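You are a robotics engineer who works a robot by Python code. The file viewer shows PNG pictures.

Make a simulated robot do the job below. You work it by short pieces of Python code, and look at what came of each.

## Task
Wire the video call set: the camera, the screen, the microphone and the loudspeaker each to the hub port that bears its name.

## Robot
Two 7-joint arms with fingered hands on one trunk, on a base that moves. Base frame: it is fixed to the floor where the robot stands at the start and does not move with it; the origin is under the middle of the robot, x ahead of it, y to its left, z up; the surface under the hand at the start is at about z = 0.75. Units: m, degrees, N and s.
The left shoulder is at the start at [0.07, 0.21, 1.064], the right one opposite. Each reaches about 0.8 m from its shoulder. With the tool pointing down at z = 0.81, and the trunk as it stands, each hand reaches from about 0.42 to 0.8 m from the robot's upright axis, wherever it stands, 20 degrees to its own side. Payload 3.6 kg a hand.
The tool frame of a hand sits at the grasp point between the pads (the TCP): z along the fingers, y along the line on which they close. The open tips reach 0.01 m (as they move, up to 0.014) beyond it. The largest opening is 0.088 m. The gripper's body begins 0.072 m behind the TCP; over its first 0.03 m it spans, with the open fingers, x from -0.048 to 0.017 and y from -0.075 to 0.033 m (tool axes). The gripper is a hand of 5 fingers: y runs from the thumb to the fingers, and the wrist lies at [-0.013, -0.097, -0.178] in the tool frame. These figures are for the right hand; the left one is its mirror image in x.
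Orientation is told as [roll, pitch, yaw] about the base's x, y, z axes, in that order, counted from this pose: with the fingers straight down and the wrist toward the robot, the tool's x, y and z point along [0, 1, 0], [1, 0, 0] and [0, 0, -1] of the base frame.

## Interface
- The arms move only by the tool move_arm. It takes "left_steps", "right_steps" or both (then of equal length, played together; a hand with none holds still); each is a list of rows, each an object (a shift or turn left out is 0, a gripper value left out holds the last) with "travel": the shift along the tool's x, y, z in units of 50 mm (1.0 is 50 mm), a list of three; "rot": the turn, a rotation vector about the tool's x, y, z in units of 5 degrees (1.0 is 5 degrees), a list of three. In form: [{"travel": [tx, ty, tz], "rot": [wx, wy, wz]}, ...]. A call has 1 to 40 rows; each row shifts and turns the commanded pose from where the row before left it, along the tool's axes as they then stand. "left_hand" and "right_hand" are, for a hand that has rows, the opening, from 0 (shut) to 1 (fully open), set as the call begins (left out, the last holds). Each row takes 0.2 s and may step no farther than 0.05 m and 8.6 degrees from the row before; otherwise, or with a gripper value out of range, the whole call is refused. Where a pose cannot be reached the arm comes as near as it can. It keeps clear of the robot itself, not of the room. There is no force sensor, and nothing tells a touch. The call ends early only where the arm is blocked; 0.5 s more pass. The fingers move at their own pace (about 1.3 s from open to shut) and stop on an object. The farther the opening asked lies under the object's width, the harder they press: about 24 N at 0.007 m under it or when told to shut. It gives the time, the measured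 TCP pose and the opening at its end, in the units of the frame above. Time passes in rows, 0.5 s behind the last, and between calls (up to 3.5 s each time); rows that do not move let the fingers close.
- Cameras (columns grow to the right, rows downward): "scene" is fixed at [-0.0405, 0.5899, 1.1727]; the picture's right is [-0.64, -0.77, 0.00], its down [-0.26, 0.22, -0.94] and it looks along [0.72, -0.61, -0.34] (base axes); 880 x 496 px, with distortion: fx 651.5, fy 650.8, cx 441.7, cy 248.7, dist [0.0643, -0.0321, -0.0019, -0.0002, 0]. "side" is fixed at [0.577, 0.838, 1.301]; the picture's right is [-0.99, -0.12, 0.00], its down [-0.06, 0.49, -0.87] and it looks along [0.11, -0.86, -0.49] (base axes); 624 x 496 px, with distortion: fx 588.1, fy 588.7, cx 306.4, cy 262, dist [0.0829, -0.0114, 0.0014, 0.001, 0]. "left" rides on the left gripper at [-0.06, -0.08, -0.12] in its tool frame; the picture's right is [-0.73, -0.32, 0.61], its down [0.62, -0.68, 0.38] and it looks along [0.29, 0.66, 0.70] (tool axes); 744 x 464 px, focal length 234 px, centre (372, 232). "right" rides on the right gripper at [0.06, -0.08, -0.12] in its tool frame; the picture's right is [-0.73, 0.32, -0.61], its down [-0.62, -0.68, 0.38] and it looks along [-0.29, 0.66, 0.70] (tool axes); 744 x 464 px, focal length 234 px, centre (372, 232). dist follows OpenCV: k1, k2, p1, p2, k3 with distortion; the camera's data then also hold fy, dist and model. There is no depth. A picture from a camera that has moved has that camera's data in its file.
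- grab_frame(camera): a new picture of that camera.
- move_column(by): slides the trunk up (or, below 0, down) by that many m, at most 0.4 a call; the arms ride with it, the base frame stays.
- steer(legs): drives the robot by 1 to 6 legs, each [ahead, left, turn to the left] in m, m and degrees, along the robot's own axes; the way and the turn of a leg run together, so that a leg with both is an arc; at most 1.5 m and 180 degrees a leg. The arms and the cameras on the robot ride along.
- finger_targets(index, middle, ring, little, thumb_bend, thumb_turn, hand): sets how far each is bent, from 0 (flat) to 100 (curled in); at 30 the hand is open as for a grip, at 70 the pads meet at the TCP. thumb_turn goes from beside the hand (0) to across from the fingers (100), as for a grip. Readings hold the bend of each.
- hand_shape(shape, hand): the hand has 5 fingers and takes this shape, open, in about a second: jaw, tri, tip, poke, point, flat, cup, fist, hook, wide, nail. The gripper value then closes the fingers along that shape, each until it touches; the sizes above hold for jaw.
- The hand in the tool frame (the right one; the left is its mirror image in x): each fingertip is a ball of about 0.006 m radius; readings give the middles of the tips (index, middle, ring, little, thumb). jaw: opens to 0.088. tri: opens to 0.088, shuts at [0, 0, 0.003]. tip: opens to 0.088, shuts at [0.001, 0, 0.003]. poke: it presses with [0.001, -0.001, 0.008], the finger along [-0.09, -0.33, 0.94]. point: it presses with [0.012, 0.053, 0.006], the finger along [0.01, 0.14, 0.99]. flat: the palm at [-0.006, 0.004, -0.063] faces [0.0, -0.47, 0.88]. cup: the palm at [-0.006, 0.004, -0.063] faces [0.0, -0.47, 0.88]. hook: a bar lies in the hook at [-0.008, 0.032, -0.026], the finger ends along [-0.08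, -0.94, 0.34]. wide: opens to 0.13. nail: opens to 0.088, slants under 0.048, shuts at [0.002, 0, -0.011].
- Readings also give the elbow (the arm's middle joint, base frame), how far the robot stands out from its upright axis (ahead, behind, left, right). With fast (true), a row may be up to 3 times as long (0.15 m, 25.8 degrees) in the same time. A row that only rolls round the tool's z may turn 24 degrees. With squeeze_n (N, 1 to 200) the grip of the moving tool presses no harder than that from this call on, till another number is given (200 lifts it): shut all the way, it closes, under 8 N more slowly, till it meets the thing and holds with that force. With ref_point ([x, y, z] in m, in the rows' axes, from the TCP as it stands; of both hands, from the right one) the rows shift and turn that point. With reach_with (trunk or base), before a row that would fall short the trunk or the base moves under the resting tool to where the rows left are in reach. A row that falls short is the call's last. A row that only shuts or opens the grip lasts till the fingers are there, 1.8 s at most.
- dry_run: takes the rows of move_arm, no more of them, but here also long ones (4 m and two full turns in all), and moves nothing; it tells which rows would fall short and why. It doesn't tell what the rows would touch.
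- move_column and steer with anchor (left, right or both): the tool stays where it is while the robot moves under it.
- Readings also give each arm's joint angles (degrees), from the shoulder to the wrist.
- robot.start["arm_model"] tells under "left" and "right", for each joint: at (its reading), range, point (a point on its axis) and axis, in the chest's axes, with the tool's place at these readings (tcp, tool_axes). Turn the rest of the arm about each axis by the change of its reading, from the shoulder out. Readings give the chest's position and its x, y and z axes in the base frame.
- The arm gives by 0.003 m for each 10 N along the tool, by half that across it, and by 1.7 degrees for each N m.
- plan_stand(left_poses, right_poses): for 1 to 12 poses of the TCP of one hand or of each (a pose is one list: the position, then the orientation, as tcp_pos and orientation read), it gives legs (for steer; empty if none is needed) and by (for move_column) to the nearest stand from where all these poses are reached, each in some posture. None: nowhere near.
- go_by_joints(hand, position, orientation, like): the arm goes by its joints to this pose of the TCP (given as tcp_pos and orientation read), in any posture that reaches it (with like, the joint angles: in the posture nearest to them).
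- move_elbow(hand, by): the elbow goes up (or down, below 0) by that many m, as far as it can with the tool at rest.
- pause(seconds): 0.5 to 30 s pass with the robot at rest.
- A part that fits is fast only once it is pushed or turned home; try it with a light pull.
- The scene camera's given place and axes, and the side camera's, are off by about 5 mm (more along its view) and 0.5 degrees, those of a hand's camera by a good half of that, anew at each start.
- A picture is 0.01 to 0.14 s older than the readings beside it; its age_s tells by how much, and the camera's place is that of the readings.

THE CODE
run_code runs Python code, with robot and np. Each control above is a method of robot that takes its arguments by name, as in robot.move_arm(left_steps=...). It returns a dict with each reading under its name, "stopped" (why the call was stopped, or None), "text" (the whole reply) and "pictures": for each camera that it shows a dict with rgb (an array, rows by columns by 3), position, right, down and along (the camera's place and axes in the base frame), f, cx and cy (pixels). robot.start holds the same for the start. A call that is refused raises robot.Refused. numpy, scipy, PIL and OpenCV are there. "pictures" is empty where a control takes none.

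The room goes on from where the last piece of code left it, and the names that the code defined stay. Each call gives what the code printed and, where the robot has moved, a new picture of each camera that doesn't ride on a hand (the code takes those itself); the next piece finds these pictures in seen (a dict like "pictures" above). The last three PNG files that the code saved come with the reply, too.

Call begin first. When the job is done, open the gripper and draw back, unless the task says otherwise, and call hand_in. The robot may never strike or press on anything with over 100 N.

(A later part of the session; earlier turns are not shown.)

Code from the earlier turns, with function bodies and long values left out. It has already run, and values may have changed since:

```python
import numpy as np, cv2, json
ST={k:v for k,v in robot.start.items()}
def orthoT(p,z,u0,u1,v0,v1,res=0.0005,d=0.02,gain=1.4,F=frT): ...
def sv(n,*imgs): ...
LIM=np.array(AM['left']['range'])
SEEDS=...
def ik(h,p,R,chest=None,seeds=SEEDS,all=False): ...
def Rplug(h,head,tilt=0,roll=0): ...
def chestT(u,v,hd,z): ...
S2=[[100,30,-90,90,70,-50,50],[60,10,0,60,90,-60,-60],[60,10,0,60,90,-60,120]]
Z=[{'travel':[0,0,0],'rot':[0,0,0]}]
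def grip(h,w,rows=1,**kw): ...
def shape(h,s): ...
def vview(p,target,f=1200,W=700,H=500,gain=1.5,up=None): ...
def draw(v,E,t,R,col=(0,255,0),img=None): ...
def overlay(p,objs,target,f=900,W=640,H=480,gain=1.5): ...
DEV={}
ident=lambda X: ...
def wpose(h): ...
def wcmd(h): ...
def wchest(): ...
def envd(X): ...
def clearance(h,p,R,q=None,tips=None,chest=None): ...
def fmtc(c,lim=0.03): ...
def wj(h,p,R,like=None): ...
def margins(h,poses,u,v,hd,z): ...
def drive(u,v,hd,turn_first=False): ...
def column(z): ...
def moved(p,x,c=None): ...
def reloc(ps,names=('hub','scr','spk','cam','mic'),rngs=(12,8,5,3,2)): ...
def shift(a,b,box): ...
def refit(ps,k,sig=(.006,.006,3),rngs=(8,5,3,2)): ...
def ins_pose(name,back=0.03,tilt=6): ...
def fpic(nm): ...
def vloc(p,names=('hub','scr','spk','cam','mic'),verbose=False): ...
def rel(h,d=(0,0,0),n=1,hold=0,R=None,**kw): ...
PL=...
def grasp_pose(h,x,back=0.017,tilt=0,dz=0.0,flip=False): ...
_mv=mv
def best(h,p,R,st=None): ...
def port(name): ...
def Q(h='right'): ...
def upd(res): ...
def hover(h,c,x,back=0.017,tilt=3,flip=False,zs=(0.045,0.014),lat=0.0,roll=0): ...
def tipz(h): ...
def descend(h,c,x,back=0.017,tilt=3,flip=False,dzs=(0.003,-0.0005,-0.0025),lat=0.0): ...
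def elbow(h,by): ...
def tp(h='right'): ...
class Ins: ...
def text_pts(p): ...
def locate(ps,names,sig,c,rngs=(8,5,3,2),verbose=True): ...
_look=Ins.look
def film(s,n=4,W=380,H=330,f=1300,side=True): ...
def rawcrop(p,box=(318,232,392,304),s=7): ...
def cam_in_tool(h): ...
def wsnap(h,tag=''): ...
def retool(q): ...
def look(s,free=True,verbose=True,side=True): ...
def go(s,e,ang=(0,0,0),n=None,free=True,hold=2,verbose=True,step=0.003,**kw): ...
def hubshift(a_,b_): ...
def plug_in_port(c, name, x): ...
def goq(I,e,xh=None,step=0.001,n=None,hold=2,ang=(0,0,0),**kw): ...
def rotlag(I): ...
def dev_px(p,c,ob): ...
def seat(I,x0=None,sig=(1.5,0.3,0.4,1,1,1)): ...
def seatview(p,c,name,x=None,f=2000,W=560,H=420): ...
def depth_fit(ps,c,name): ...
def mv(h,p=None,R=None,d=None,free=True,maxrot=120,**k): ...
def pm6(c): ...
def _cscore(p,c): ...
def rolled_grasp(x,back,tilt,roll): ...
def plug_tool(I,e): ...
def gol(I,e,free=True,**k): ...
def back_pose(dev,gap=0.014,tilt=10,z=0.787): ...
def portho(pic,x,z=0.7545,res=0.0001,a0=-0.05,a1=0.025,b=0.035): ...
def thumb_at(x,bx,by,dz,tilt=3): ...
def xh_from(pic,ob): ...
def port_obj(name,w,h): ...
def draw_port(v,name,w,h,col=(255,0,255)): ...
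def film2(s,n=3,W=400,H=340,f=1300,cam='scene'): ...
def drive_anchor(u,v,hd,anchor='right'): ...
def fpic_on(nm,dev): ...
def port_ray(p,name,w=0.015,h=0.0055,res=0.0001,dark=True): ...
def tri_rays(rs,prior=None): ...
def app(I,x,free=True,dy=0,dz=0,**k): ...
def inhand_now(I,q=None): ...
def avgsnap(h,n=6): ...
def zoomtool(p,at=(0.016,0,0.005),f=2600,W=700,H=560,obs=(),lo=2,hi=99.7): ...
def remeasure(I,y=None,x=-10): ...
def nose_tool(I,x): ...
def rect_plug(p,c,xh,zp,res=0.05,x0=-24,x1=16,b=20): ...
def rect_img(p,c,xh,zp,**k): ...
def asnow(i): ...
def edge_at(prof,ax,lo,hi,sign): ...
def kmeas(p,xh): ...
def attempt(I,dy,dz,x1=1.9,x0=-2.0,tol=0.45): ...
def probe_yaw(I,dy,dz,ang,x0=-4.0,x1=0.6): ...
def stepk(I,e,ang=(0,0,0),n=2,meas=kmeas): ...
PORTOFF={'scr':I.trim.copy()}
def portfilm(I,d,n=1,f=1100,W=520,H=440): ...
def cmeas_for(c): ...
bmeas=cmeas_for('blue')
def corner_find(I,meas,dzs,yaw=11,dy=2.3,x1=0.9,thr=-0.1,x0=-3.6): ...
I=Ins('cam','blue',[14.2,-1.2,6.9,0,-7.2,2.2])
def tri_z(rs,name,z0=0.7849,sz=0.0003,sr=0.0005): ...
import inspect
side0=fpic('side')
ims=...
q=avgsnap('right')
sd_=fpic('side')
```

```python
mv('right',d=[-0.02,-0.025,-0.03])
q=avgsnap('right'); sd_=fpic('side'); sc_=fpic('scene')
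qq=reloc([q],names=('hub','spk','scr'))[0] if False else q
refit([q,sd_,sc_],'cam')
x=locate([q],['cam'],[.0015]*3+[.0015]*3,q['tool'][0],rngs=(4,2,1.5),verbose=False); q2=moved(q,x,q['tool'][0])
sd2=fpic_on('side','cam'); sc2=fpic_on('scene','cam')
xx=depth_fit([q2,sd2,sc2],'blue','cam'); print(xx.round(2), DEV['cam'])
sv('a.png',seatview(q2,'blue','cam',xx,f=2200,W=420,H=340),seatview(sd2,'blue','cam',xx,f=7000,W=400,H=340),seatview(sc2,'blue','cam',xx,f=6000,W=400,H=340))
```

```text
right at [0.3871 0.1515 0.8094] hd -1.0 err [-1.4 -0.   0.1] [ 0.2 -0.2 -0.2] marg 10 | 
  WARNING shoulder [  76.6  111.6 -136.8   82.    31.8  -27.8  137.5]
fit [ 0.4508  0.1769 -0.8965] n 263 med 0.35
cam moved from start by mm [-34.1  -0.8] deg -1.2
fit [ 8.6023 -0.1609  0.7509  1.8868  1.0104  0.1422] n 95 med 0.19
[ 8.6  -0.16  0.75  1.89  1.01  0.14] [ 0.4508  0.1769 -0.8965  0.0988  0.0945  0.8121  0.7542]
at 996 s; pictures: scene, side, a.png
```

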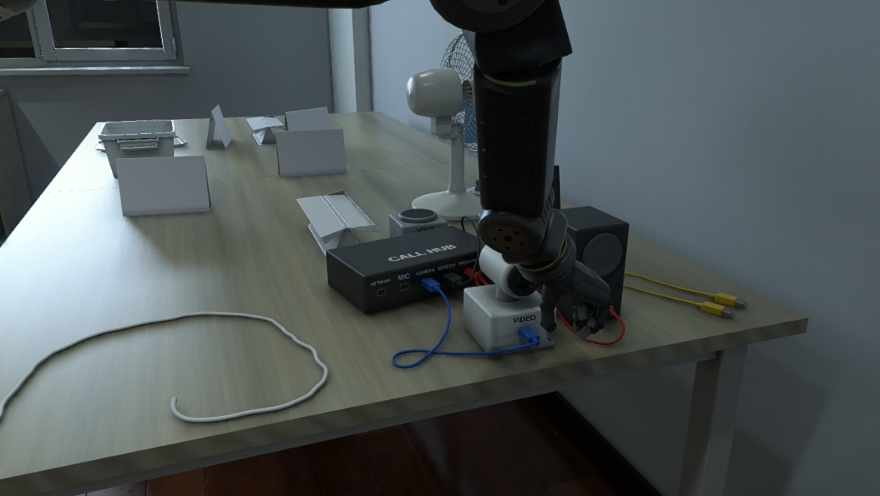

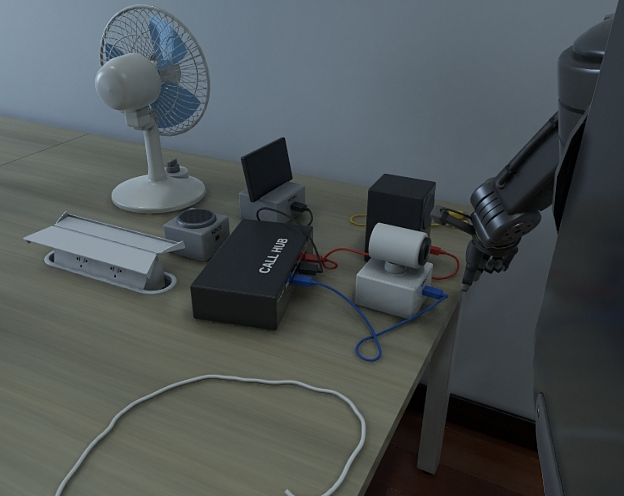

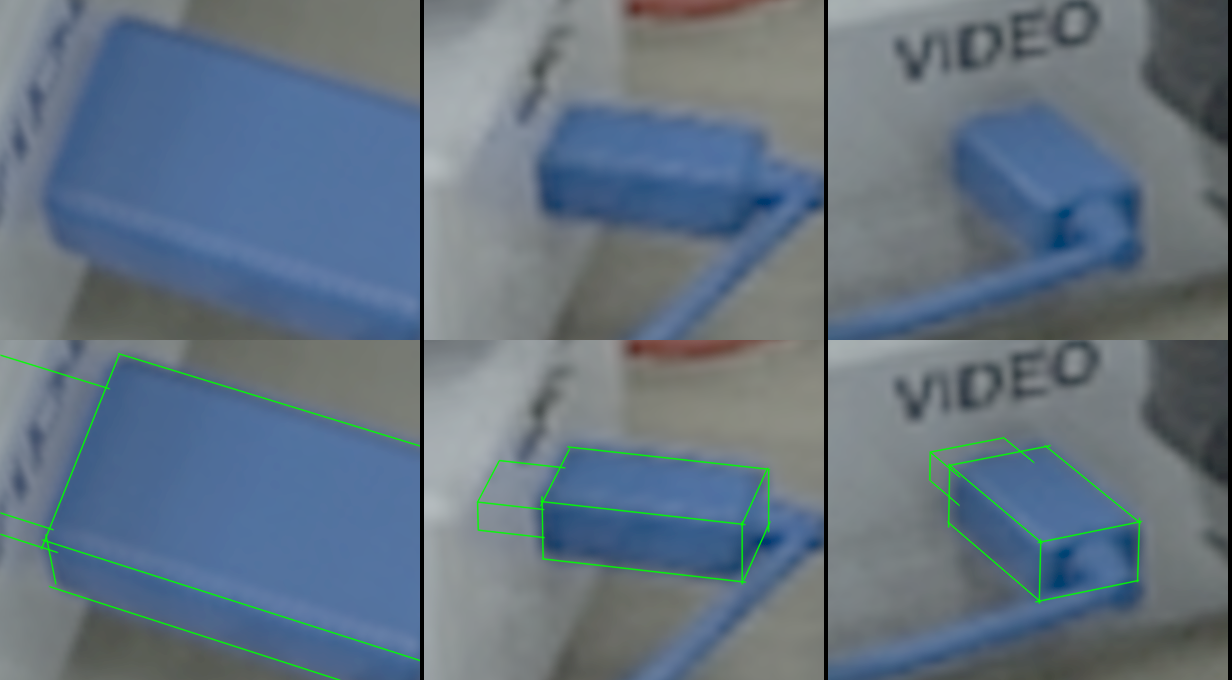

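```python
print(q['position'])
mv('right',d=[0.4475-q['position'][0],0.0,0.004])
q=avgsnap('right'); print(q['position'])
x=locate([q],['cam'],[.0015]*3+[.0015]*3,q['tool'][0],rngs=(4,2,1.5),verbose=False); q2=moved(q,x,q['tool'][0])
xx=depth_fit([q2,sd2,sc2],'blue','cam'); print(xx.round(2))
pt,hd=port('cam')
v=vview(q2,pt+[-0.004,0,0],2600,700,520,1.7); raw=v['rgb'].copy(); draw(v,*plug_in_port('blue','cam',xx)); draw_port(v,'cam',0.03,0.0101)
sv('a.png',raw[:,60:640],v['rgb'][:,60:640])
```

```text
[0.4221 0.2313 0.9378]
right at [0.4115 0.1516 0.8121] hd -1.0 err [-1.9  0.  -1.2] [ 0.1 -0.  -0.1] marg 12 | 
  WARNING shoulder [  75.2  108.4 -134.6   80.3   36.1  -28.8  135.4]
[0.4473 0.2311 0.9404]
fit [ 8.0463 -0.0652  0.8009  2.2906  1.1343 -0.3783] n 81 med 0.21
[ 8.05 -0.07  0.8   2.29  1.13 -0.38]
at 997 s; pictures: scene, side, a.png
```

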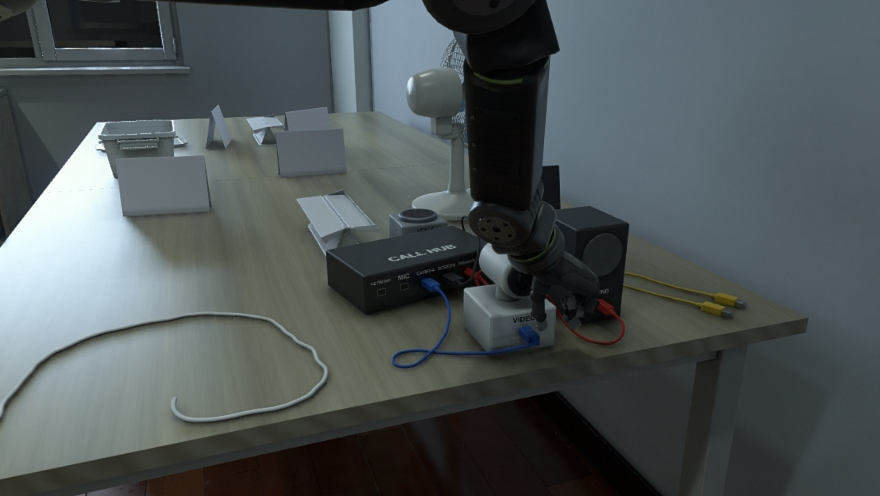

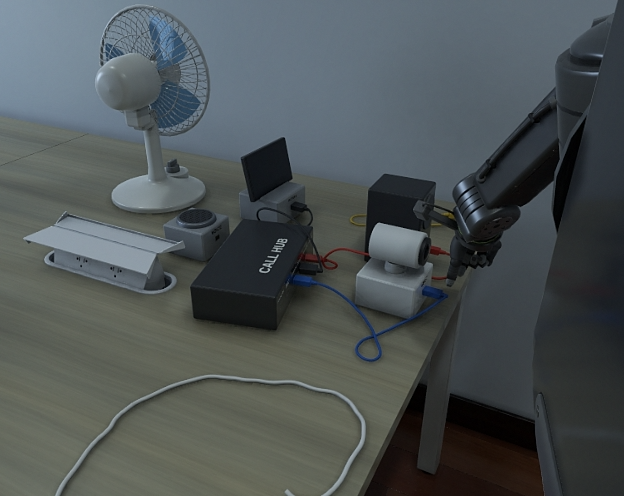

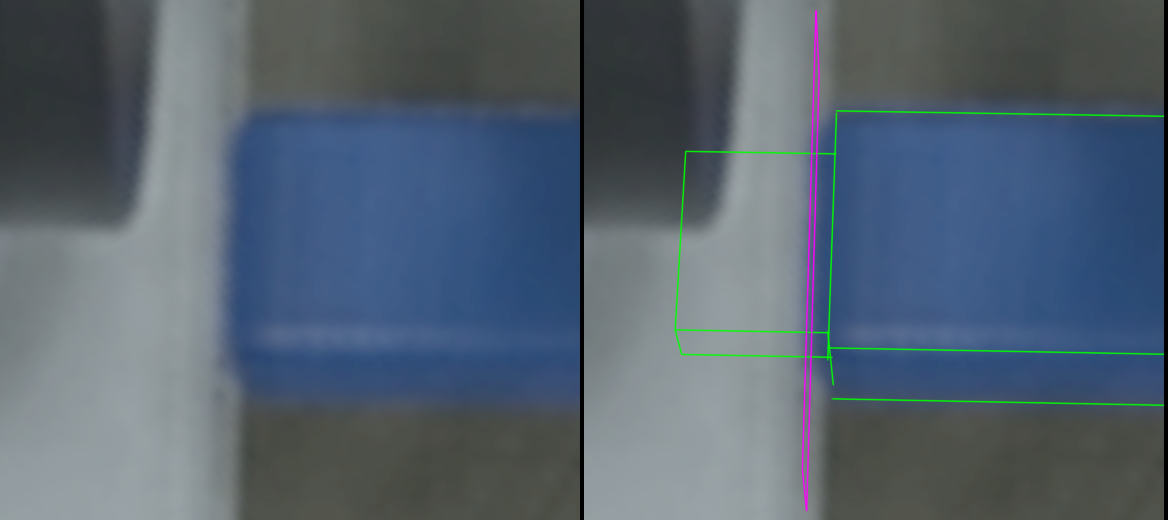

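```python
mv('right',d=[-0.03,0.0,0.03],ignore=('cam','barrel'))
mv('right',d=[0.0,0.05,0.12])
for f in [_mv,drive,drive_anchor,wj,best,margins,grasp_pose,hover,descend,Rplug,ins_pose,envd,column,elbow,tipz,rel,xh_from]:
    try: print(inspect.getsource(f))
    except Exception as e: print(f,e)
print({k:v.round(4).tolist() for k,v in DEV.items()}); print(PL); print(PORTOFF)
import types
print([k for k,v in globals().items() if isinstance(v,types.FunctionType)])
```

```text
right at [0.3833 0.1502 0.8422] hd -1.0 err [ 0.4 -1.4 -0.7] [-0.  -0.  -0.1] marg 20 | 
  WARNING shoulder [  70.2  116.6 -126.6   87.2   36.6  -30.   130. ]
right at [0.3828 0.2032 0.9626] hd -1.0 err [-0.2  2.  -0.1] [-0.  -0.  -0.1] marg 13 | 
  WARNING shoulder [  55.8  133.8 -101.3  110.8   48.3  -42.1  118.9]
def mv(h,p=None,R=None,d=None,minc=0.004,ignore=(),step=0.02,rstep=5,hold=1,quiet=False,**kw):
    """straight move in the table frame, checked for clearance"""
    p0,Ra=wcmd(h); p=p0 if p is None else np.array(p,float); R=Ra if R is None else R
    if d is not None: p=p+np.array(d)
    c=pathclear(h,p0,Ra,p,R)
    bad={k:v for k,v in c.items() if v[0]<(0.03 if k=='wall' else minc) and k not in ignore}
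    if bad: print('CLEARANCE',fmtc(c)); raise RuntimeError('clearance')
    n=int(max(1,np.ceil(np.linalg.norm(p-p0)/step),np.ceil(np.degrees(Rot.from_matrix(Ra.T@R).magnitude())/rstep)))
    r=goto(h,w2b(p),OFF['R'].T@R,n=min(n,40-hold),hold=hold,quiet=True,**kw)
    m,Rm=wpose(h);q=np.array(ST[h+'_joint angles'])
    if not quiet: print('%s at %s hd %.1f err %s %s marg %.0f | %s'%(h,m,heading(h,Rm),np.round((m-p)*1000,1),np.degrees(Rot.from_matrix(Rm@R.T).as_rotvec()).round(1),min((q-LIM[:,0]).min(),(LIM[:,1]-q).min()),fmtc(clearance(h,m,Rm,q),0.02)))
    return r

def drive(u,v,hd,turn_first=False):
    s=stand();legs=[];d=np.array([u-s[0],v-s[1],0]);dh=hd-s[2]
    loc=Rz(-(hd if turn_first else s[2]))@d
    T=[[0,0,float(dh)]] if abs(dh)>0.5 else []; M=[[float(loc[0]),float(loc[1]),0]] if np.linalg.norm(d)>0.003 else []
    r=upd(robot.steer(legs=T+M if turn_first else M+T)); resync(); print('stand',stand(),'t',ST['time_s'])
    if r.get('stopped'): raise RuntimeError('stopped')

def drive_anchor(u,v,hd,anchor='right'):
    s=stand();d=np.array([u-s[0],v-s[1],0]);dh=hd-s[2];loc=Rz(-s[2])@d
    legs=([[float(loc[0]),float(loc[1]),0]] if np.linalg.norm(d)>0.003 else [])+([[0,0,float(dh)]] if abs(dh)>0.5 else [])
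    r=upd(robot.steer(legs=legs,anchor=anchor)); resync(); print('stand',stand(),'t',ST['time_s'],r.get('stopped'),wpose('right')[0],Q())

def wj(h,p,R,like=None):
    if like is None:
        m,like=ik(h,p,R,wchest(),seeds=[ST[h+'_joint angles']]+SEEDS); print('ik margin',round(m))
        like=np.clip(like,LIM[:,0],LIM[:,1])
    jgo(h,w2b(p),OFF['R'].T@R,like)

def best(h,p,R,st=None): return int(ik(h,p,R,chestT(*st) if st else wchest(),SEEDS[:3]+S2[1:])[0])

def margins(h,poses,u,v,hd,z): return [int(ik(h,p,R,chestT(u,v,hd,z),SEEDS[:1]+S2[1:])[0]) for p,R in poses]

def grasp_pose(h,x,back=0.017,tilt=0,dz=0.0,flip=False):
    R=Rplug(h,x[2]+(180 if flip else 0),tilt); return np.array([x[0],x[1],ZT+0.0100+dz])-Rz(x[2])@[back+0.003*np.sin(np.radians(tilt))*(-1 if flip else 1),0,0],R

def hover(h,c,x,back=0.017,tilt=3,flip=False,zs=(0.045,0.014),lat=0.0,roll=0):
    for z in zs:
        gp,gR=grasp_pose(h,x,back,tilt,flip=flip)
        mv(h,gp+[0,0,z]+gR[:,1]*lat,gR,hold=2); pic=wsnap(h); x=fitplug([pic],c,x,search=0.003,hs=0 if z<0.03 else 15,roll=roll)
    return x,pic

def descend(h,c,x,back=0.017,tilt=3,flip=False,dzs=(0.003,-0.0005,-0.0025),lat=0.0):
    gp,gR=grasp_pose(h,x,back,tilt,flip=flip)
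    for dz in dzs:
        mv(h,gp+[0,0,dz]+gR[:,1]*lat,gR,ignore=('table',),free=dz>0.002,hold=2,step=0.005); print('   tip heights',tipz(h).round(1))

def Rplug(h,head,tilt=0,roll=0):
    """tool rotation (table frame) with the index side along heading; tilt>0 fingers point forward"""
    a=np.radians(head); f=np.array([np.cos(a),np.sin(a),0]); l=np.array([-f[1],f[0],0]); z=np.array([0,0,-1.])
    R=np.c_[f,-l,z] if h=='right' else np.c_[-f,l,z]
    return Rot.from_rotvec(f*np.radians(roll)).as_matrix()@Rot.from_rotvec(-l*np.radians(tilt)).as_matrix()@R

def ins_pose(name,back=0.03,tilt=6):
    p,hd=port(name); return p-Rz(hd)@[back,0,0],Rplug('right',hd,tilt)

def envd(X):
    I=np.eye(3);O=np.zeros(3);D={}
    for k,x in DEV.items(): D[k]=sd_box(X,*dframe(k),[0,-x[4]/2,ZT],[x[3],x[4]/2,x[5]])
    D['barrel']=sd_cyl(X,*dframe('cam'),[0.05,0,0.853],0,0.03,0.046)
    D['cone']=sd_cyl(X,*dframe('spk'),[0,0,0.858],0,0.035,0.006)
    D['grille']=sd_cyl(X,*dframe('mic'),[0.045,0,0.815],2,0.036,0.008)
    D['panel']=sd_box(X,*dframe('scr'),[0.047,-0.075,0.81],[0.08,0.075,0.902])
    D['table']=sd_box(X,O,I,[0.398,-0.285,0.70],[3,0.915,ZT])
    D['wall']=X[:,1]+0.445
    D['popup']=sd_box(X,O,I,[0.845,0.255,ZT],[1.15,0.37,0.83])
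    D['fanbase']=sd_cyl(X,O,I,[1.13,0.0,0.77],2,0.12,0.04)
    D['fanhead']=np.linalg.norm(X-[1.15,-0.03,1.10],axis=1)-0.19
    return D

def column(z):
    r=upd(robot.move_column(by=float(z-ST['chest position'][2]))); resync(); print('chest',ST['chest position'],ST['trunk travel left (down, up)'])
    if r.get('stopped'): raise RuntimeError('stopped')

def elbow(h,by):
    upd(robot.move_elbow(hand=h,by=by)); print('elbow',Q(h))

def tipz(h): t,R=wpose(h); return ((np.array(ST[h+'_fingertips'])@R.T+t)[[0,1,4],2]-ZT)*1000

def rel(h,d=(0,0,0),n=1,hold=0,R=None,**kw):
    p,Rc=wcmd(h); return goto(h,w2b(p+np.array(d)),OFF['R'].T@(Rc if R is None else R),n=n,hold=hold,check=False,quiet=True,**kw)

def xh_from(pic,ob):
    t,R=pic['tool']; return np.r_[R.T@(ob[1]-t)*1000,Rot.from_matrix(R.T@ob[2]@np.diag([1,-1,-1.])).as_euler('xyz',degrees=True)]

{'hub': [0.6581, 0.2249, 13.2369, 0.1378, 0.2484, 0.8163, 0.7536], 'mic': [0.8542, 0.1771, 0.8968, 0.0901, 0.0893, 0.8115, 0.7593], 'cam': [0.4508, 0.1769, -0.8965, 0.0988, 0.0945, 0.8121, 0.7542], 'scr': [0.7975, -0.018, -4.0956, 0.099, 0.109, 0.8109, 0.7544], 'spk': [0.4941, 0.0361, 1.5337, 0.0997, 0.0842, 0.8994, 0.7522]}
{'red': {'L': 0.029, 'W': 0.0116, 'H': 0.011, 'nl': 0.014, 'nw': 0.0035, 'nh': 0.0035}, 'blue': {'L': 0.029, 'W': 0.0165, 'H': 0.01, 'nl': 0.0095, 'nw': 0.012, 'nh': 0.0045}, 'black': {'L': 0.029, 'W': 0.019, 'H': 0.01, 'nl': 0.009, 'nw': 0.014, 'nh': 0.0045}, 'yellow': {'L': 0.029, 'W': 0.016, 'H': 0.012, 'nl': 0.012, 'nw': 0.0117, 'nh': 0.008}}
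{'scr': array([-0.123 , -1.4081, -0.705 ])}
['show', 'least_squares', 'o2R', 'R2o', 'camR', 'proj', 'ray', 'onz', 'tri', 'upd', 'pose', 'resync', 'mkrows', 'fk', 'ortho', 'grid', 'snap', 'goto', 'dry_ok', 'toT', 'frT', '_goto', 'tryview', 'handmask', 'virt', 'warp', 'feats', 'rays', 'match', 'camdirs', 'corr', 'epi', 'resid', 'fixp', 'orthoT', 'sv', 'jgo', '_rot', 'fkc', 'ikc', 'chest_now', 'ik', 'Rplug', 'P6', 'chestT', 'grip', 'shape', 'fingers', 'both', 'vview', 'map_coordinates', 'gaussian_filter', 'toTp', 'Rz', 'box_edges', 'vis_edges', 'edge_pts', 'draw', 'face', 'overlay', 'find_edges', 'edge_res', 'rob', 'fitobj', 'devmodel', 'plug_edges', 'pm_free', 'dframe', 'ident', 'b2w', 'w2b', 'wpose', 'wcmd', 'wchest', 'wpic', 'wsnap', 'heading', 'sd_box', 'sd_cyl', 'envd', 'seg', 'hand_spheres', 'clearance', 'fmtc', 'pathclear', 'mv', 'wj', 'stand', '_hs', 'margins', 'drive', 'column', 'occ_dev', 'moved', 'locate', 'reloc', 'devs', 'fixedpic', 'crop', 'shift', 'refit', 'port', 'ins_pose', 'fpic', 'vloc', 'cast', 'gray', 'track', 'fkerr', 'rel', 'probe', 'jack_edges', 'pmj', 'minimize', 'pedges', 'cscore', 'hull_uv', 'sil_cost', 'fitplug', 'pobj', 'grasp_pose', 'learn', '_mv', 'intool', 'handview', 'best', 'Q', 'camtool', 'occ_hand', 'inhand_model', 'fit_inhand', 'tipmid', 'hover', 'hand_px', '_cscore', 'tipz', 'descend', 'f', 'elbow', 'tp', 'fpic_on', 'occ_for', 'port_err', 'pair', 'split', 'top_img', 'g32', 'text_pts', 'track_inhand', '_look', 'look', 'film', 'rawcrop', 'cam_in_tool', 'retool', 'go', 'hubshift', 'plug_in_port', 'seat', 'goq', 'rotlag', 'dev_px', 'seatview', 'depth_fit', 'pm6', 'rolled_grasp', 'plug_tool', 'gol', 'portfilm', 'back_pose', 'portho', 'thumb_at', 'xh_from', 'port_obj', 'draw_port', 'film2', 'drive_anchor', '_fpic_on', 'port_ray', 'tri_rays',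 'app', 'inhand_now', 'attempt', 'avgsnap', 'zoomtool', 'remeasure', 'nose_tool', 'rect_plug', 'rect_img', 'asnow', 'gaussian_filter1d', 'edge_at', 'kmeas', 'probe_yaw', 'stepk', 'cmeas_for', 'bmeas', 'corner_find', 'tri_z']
at 1000 s; pictures: scene, side
```

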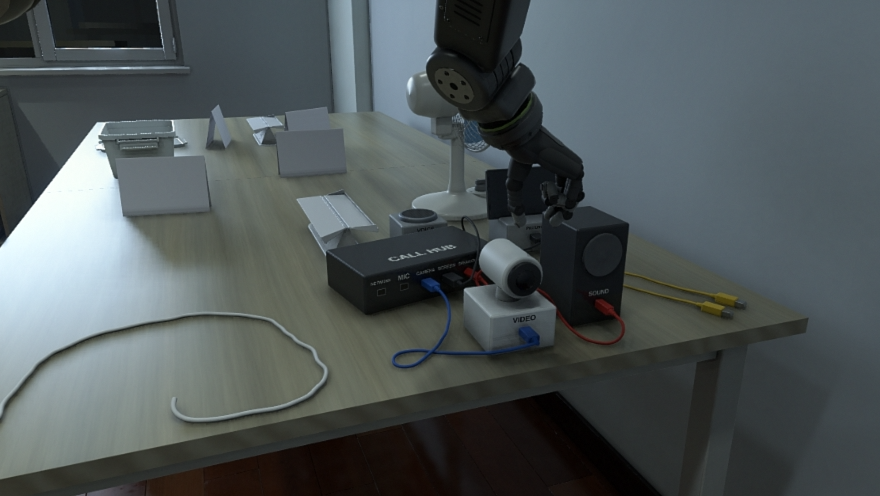

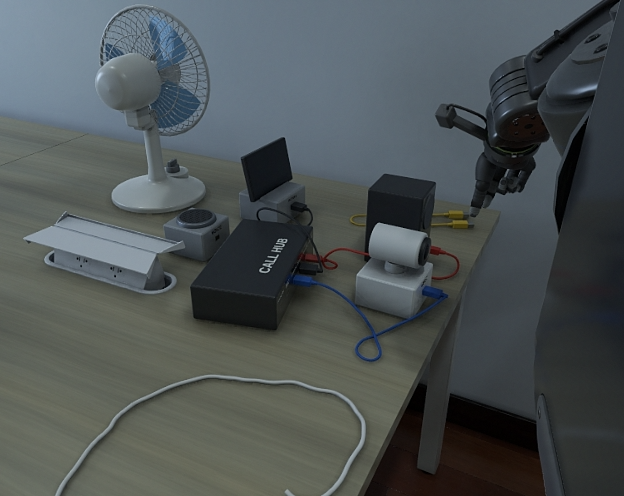

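```python
print(LIM,SEEDS,S2,ST['chest position'],ST['trunk travel left (down, up)'],wpose('left'))
```

```text
[[ -66.  170.]
 [ -23.  147.]
 [-147.  147.]
 [   2.  144.]
 [-164.  164.]
 [ -81.   81.]
 [-172.  172.]] [[100, 30, -90, 90, 70, -50, 50], [50, 20, -40, 80, 30, -30, 0], [60, 40, -40, 80, -60, 40, 100], [60, 10, 0, 60, 90, -60, -60], [60, 10, 0, 60, 90, -60, 120]] [[100, 30, -90, 90, 70, -50, 50], [60, 10, 0, 60, 90, -60, -60], [60, 10, 0, 60, 90, -60, 120]] [0.3917, 0.7593, 1.2194] [-0.757, 0.183] (array([0.555 , 1.2478, 1.0505]), array([[-0.1749,  0.9846, -0.0009],
       [ 0.9846,  0.1749,  0.0052],
       [ 0.0052, -0.    , -1.    ]]))
at 1000 s; pictures: none, as the robot has not moved
```

```python
def mq(h,p,R,st):
    out=ik(h,p,R,chestT(*st),SEEDS[:3]+S2[1:],all=True)
    if not out: return (-99,None,None)
    m,q=out[0]; c=clearance(h,p,R,q,chest=chestT(*st)); return (int(m),int(c['wall'][0]*1000),q.round(0))
Y1=np.array([0.455,-0.138,-155.]);Y2=np.array([0.474,-0.182,-155.])
poses={'Y2rev':grasp_pose('right',Y2,0.013,0,flip=True),'Y1rev':grasp_pose('right',Y1,0.013,0,flip=True),
 'micgrip0':(np.array([0.90,0.177,0.80]),Rplug('right',1)),'micgrip+':(np.array([0.935,0.177,0.80]),Rplug('right',1)),
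 'micgrip90':(np.array([0.90,0.177,0.80]),Rplug('right',91)),
 'top185':(np.array([0.75,0.2,0.826]),Rplug('right',185)),'top200':(np.array([0.75,0.2,0.826]),Rplug('right',205)),'top25':(np.array([0.75,0.2,0.826]),Rplug('right',25)),
 'micins':(np.array([0.865,0.177,0.79]),Rplug('right',3,6))}
for st in [(0.15,0.35,0,1.15),(0.2,0.35,0,1.15),(0.22,0.40,5,1.15),(0.25,0.35,20,1.15),(0.24,0.45,10,1.15),(0.24,0.58,18,1.2),(0.2,0.3,10,1.15)]:
    print(st,{k:mq('right',*v,st)[:2] for k,v in poses.items()})
print({k:v for k,v in ST.items() if 'stand' in k or 'out' in k})
```

```text
(0.15, 0.35, 0, 1.15) {'Y2rev': (21, 206), 'Y1rev': (13, 206), 'micgrip0': (-99, None), 'micgrip+': (-99, None), 'micgrip90': (-99, None), 'top185': (16, 410), 'top200': (-99, None), 'top25': (6, 488), 'micins': (-99, None)}
(0.2, 0.35, 0, 1.15) {'Y2rev': (23, 205), 'Y1rev': (15, 205), 'micgrip0': (-99, None), 'micgrip+': (-99, None), 'micgrip90': (38, 422), 'top185': (25, 355), 'top200': (11, 396), 'top25': (6, 473), 'micins': (-99, None)}
(0.22, 0.4, 5, 1.15) {'Y2rev': (31, 222), 'Y1rev': (21, 266), 'micgrip0': (-99, None), 'micgrip+': (-99, None), 'micgrip90': (39, 410), 'top185': (25, 360), 'top200': (13, 392), 'top25': (4, 466), 'micins': (5, 528)}
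(0.25, 0.35, 20, 1.15) {'Y2rev': (14, 222), 'Y1rev': (14, 266), 'micgrip0': (1, 554), 'micgrip+': (8, 554), 'micgrip90': (32, 349), 'top185': (32, 302), 'top200': (20, 323), 'top25': (-1, 443), 'micins': (2, 475)}
(0.24, 0.45, 10, 1.15) {'Y2rev': (32, 222), 'Y1rev': (28, 266), 'micgrip0': (8, 581), 'micgrip+': (3, 581), 'micgrip90': (40, 418), 'top185': (21, 378), 'top200': (11, 402), 'top25': (0, 454), 'micins': (5, 518)}
(0.24, 0.58, 18, 1.2) {'Y2rev': (33, 222), 'Y1rev': (29, 266), 'micgrip0': (25, 581), 'micgrip+': (-99, None), 'micgrip90': (56, 536), 'top185': (13, 497), 'top200': (2, 510), 'top25': (8, 599), 'micins': (20, 580)}
(0.2, 0.3, 10, 1.15) {'Y2rev': (16, 172), 'Y1rev': (9, 172), 'micgrip0': (-99, None), 'micgrip+': (-99, None), 'micgrip90': (35, 373), 'top185': (31, 309), 'top200': (18, 344), 'top25': (4, 461), 'micins': (0, 483)}
{'stands out': [0.588, 0.267, 0.548, 0.742], "right joints allow a turn about the tool's z of": [120.0, -140.0], "left joints allow a turn about the tool's z of": [90.0, -90.0]}
at 1000 s; pictures: none, as the robot has not moved
```

```python
for st in [(0.25,0.55,18,1.19),(0.26,0.53,18,1.19),(0.25,0.55,22,1.17),(0.26,0.55,14,1.19),(0.26,0.5,18,1.2)]:
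    print(st,{k:mq('right',*v,st)[0] for k,v in poses.items()})
mv('right',np.array([0.50,0.40,0.99]),Rplug('right',45))
print(Q('right'))
mv('right',np.array([0.58,0.55,0.99]),Rplug('right',80))
print(Q('right'), ik('right',*wcmd('right'),wchest()))
```

```text
(0.25, 0.55, 18, 1.19) {'Y2rev': 28, 'Y1rev': 25, 'micgrip0': 22, 'micgrip+': 19, 'micgrip90': 54, 'top185': 17, 'top200': 6, 'top25': 5, 'micins': 14}
(0.26, 0.53, 18, 1.19) {'Y2rev': 27, 'Y1rev': 25, 'micgrip0': 17, 'micgrip+': 22, 'micgrip90': 53, 'top185': 21, 'top200': 9, 'top25': 3, 'micins': 11}
(0.25, 0.55, 22, 1.17) {'Y2rev': 26, 'Y1rev': 23, 'micgrip0': 24, 'micgrip+': 23, 'micgrip90': 55, 'top185': 19, 'top200': 5, 'top25': 16, 'micins': 16}
(0.26, 0.55, 14, 1.19) {'Y2rev': 28, 'Y1rev': 25, 'micgrip0': 18, 'micgrip+': 17, 'micgrip90': 52, 'top185': 17, 'top200': 6, 'top25': 4, 'micins': 12}
(0.26, 0.5, 18, 1.2) {'Y2rev': 26, 'Y1rev': 25, 'micgrip0': 14, 'micgrip+': 21, 'micgrip90': 51, 'top185': 25, 'top200': 12, 'top25': 2, 'micins': 9}
right at [0.5021 0.4009 0.9897] hd 45.0 err [ 2.1  0.9 -0.3] [-0.2  0.1 -0. ] marg 10 | 
  WARNING shoulder [ 47.7 124.1 -77.9 134.4  44.6 -54.5  99. ]
[ 47.7 124.1 -77.9 134.4  44.6 -54.5  99. ]
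right at [0.5798 0.5524 0.9881] hd 79.8 err [-0.2  2.4 -1.9] [-0.1  0.  -0.2] marg 8 | 
  WARNING shoulder [ 44.6 102.9 -62.6 135.5  45.5 -57.9  78.1]
[ 44.6 102.9 -62.6 135.5  45.5 -57.9  78.1] (9.066874529888253, array([ 75.7605, 100.6336, -89.724 , 134.9331,  46.2389, -63.0403,  72.1941]))
at 1006 s; pictures: scene, side
```

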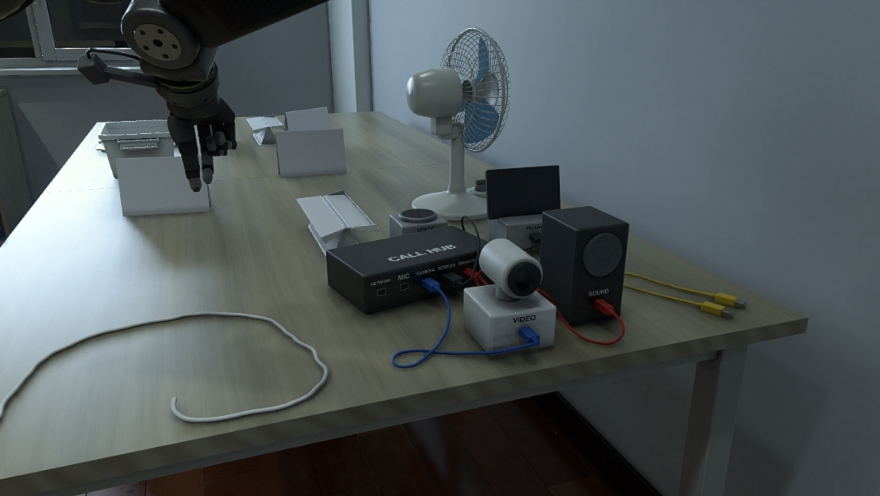

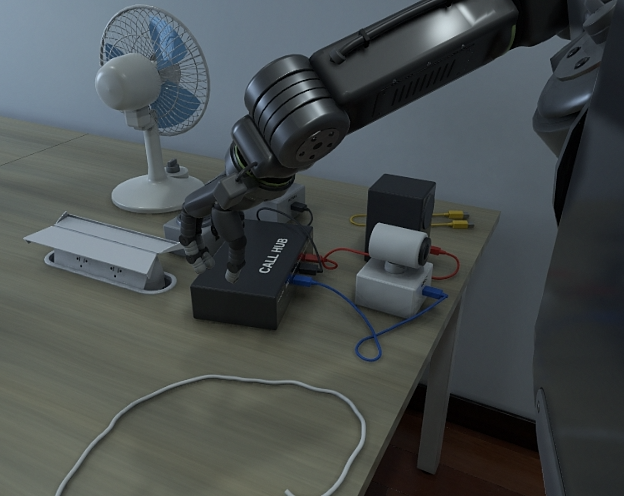

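```python
drive(0.105,0.55,14.9)
drive(0.25,0.55,20)
column(1.19)
print(wpose('right')[0],Q('right'))
q=wsnap('right'); q=reloc([q],names=('hub','scr','spk','mic','cam'))[0]
sv('a.png',overlay(q) if False else np.uint8(np.clip(q['rgb']*1.4,0,255)))
```

```text
stand [ 0.1036  0.5531 13.9721] t 1008.5
stand [ 0.2497  0.5503 20.1721] t 1010.6
chest [0.4176, 0.4317, 1.1914] [-0.725, 0.215]
[0.7469 0.3    0.9561] [ 45.2 103.2 -63.4 135.5  45.4 -57.   77.8]
locate mm [2.82 2.22 0.  ] deg [0.   0.   0.58] n 169 med 0.59 text [ 0.   -0.05  0.03 -0.1 ]
stand [ 0.249   0.5485 20.7533]
at 1012 s; pictures: scene, side, a.png
```

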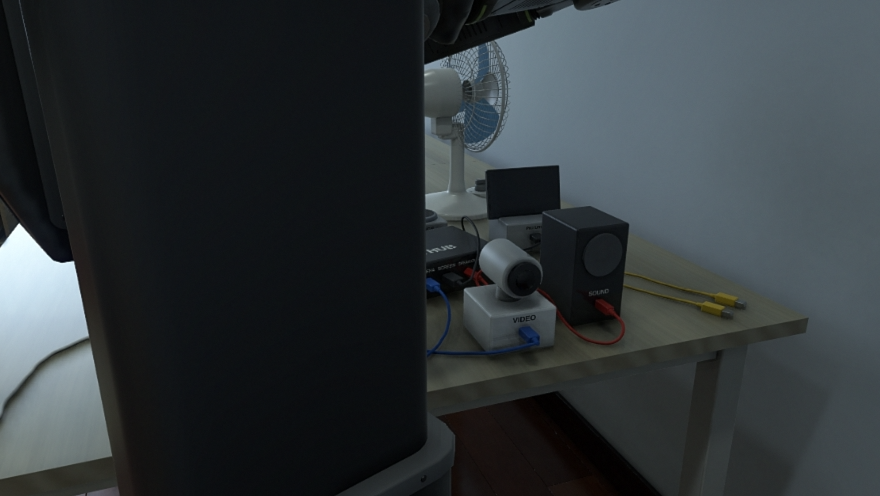

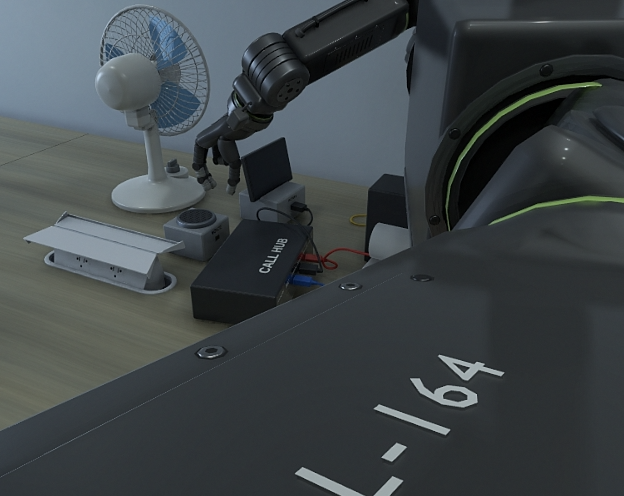

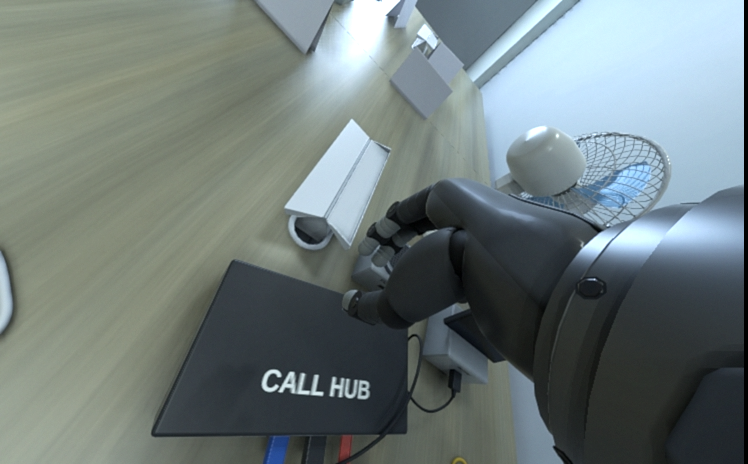

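```python
mv('right',np.array([0.78,0.10,0.95]),Rplug('right',50))
mv('right',np.array([0.77,0.09,0.90]),Rplug('right',30))
q1=vloc(avgsnap('right')); print(q1['position'],Q('right'))
sv('a.png',np.uint8(np.clip(q1['rgb']*1.3,0,255)),overlay(q1,[],np.array([0.88,0.177,0.79]),900,480,464,1.5))
sv('b.png',orthoT(q1,0.8115,0.78,1.02,0.03,0.33,res=0.0004,F=ident))
```

```text
right at [0.783  0.0979 0.9479] hd 49.9 err [ 3.  -2.1 -2.1] [ 0.4 -0.2 -0.1] marg 30 | 
  WARNING shoulder [ 43.  110.5 -69.2 109.7  54.4 -51.   85.6]
right at [0.7713 0.0892 0.9002] hd 30.0 err [ 1.3 -0.8  0.2] [ 0.1  0.  -0. ] marg 18 | 
  WARNING shoulder [ 41.5 103.4 -72.  107.3  49.4 -63.2 107.2]
[0.781  0.187  1.0208] [ 41.5 103.4 -72.  107.3  49.4 -63.2 107.2]
at 1016 s; pictures: scene, side, a.png, b.png
```

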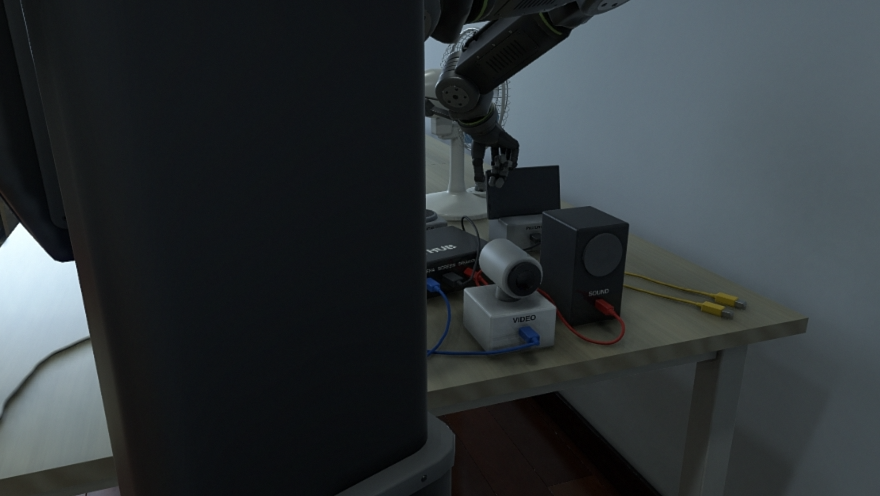

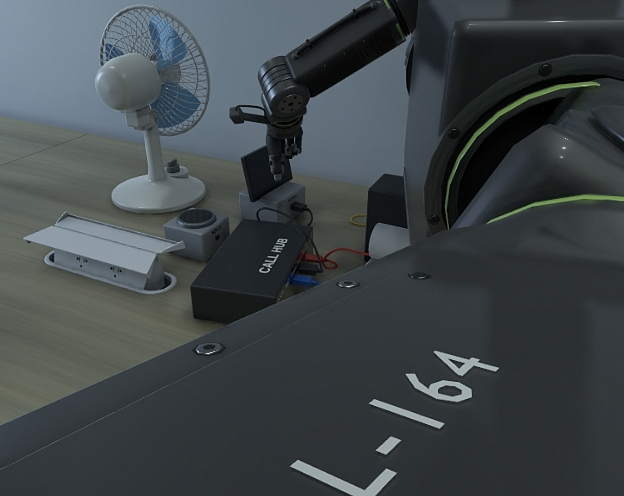

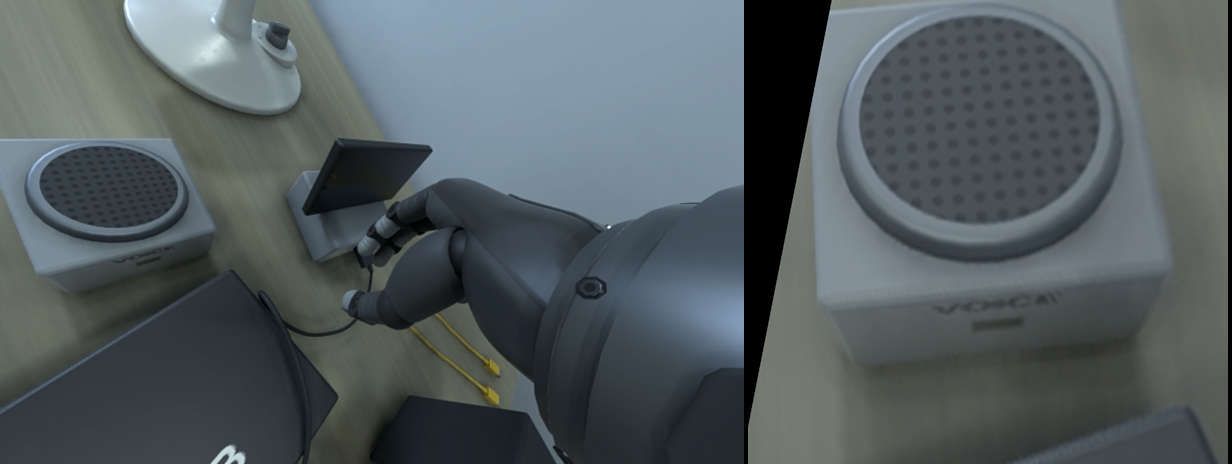

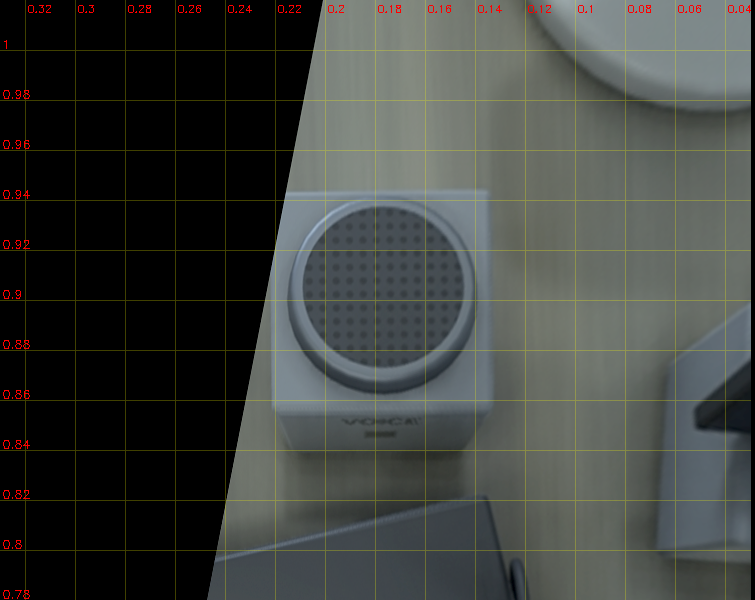

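```python
mv('right',np.array([0.80,0.14,0.94]),Rplug('right',60))
mv('right',np.array([0.899,0.184,0.90]),Rplug('right',91))
shape('right','wide'); upd(robot.move_arm(right_steps=Z*3,right_hand=0.86)); print(ST['right_gripper_width'],(np.array(ST['right_fingertips'])*1000).round(1).tolist())
for z in (0.80,0.79,0.78,0.775):
    print(z,fmtc(clearance('right',np.array([0.899,0.184,z]),Rplug('right',91)),0.03))
q1=vloc(wsnap('right'))
sv('a.png',np.uint8(np.clip(q1['rgb']*1.3,0,255)),vview(fpic('side'),np.array([0.89,0.177,0.83]),1900,460,464,2.2)['rgb']); print(Q('right'))
```

```text
right at [0.7965 0.1413 0.939 ] hd 59.9 err [-3.5  1.3 -1. ] [-0.2  0.4 -0.1] marg 31 | 
  WARNING shoulder [ 41.8 106.9 -66.7 111.9  52.  -50.2  81.2]
right at [0.8998 0.1855 0.899 ] hd 91.2 err [ 0.8  1.5 -1. ] [-0.1 -0.1  0.2] marg 43 | 
0.1113 [[5.3, 61.7, -4.2], [-9.3, 61.8, -3.7], [-22.2, 62.9, -7.4], [-36.3, 59.2, -24.8], [0.1, -61.6, -5.6]]
0.8 mic-middle 6, grille-middle 9, hub-thumb 17
0.79 mic-middle 1, grille-middle 4, hub-thumb 16
0.78 grille-middle -6, mic-middle -4, hub-thumb 16, table-middle 26
0.775 grille-middle -7, mic-index -6, hub-thumb 16, table-middle 21
[ 41.5  86.9 -59.6  86.5  70.  -37.6  30.1]
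at 1022 s; pictures: scene, side, a.png
```

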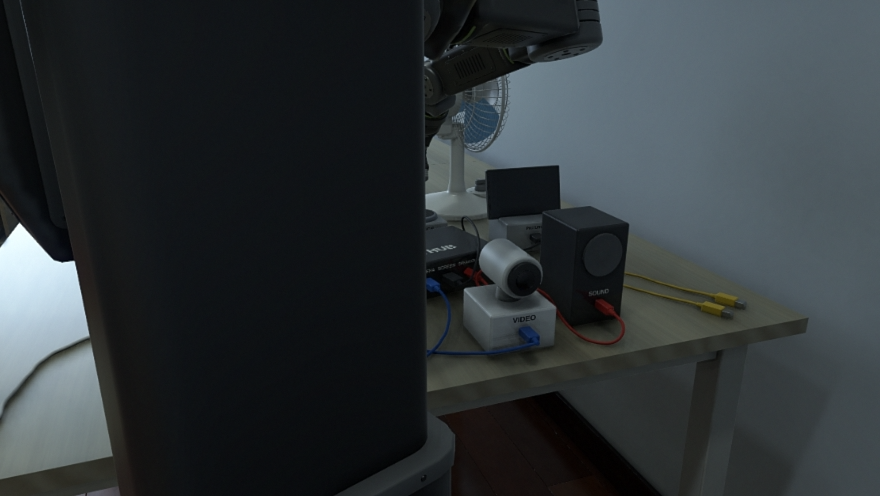

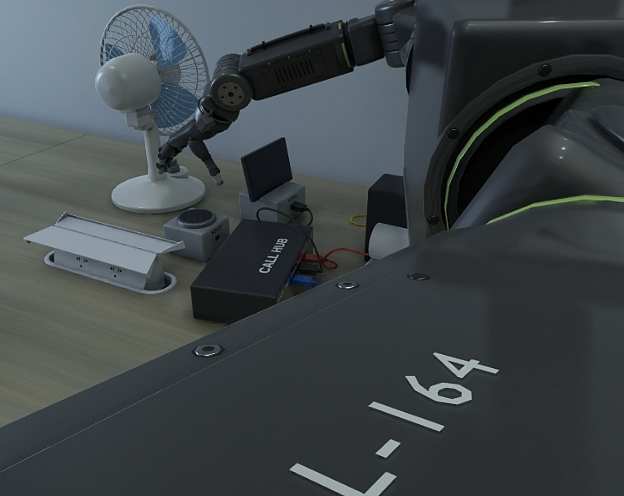

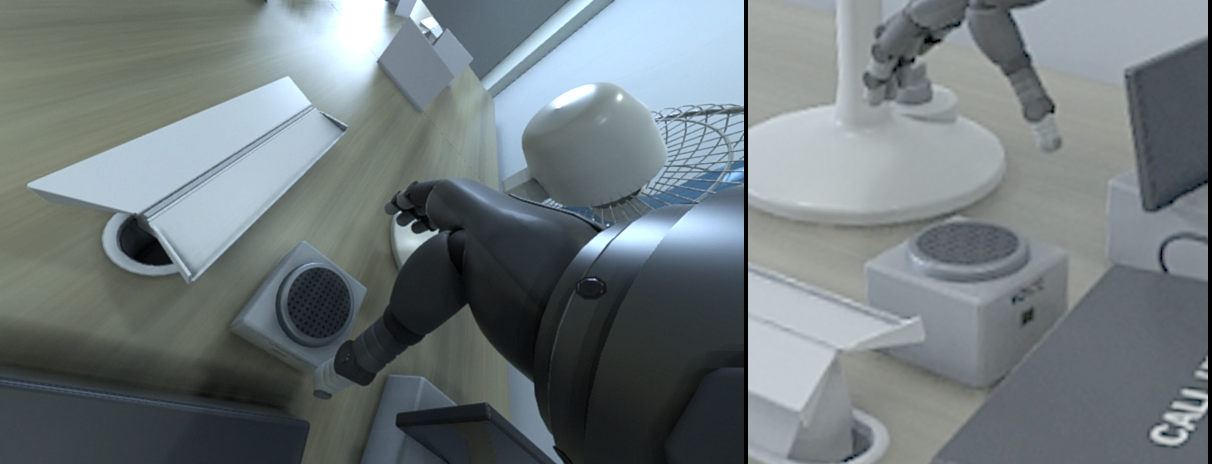

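```python
side0=fpic('side')
mv('right',np.array([0.902,0.184,0.83]),ignore=())
mv('right',np.array([0.902,0.184,0.793]),ignore=('mic','grille'),step=0.008)
q1=wsnap('right')
print(tipz('right'), shift(side0,fpic('side'),(165,232,205,262)))
sv('a.png',np.uint8(np.clip(q1['rgb']*1.3,0,255)),vview(fpic('side'),np.array([0.89,0.177,0.81]),2600,460,464,2.2)['rgb']); print(Q('right'))
```

```text
right at [0.901  0.1844 0.8294] hd 91.1 err [-1.   0.4 -0.6] [-0.1  0.2  0. ] marg 51 | 
right at [0.9025 0.1836 0.7924] hd 91.1 err [ 0.5 -0.4 -0.6] [-0.1  0.1  0. ] marg 55 | mic-middle 5, grille-middle 7, hub-thumb 19
[44.4831 44.0084 46.1073] (array([0.02, 0.02], dtype=float32), 0.996)
[ 34.8  75.9 -62.9  73.1  65.6 -26.2  30.3]
at 1025 s; pictures: scene, side, a.png
```

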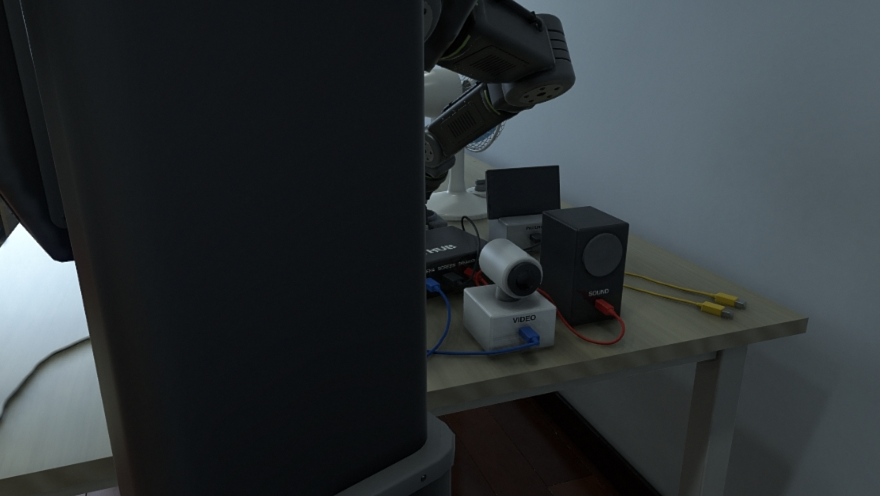

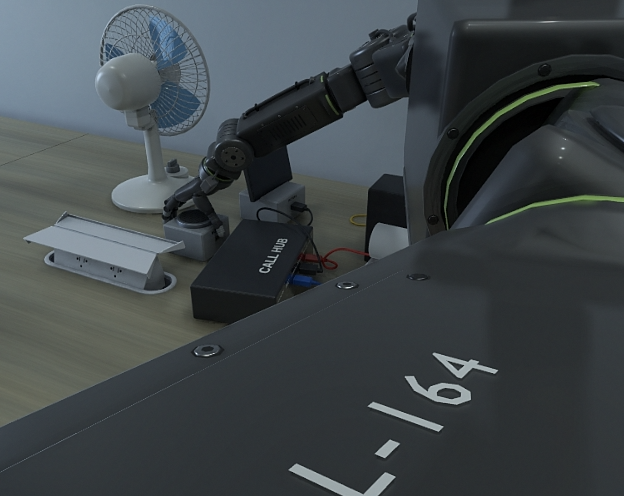

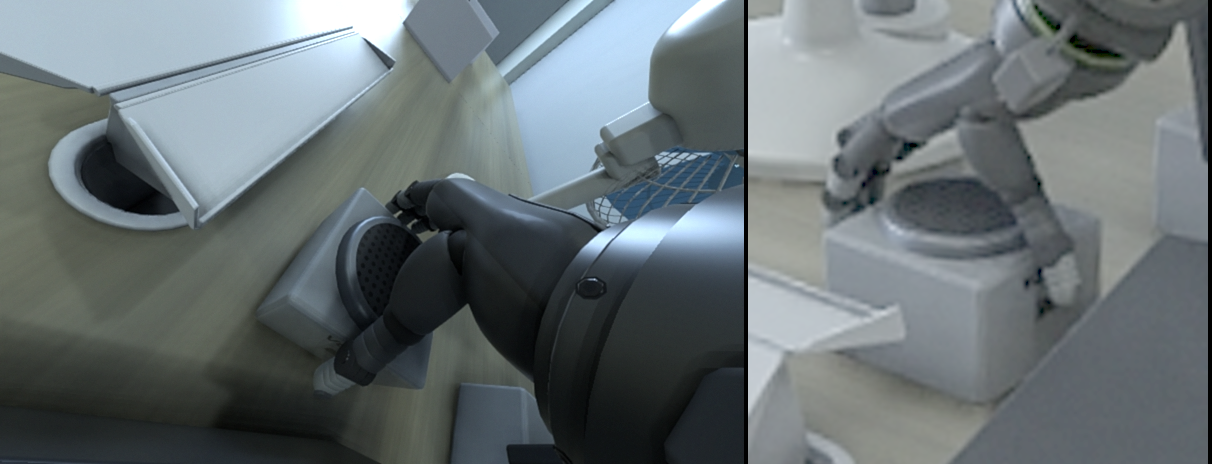

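```python
rel('right',[-0.002,0,0],hold=1)
upd(robot.move_arm(right_steps=Z*2,right_hand=0.0,squeeze_n=12)); print(ST['right_gripper_width'],(np.array(ST['right_fingertips'])*1000).round(1).tolist())
print(((wpose('right')[0]-wcmd('right')[0])*1000).round(1), shift(side0,fpic('side'),(165,235,205,262)))
for i in range(5):
    rel('right',[0.002,0,0],n=1,hold=1)
    print(((wpose('right')[0]-wcmd('right')[0])*1000).round(1), shift(side0,fpic('side'),(160,235,205,262)))
q1=wsnap('right')
sv('a.png',np.uint8(np.clip(q1['rgb']*1.3,0,255)),vview(fpic('side'),np.array([0.89,0.177,0.81]),2600,460,464,2.2)['rgb']); print(Q('right'))
```

```text
0.0997 [[4.8, 52.1, 0.2], [-8.8, 48.0, 3.2], [-22.8, 47.9, 0.8], [-36.1, 49.2, -17.1], [0.0, -52.5, -0.7]]
[1.3 0.3 0.9] (array([0.04, 0.  ], dtype=float32), 0.997)
[-0.5  0.1  1.1] (array([0.05, 0.02], dtype=float32), 0.998)
[-2.6  0.9  0.6] (array([0.04, 0.01], dtype=float32), 0.998)
[-4.1 -0.   1.1] (array([-0.03,  0.03], dtype=float32), 0.998)
[-2.1  1.   0.9] (array([-0.21,  0.07], dtype=float32), 0.985)
[-4.9 -0.2  1.5] (array([-0.3,  0.1], dtype=float32), 0.973)
[ 35.7  74.6 -62.6  71.2  67.  -27.   27.9]
at 1031 s; pictures: scene, side, a.png
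```

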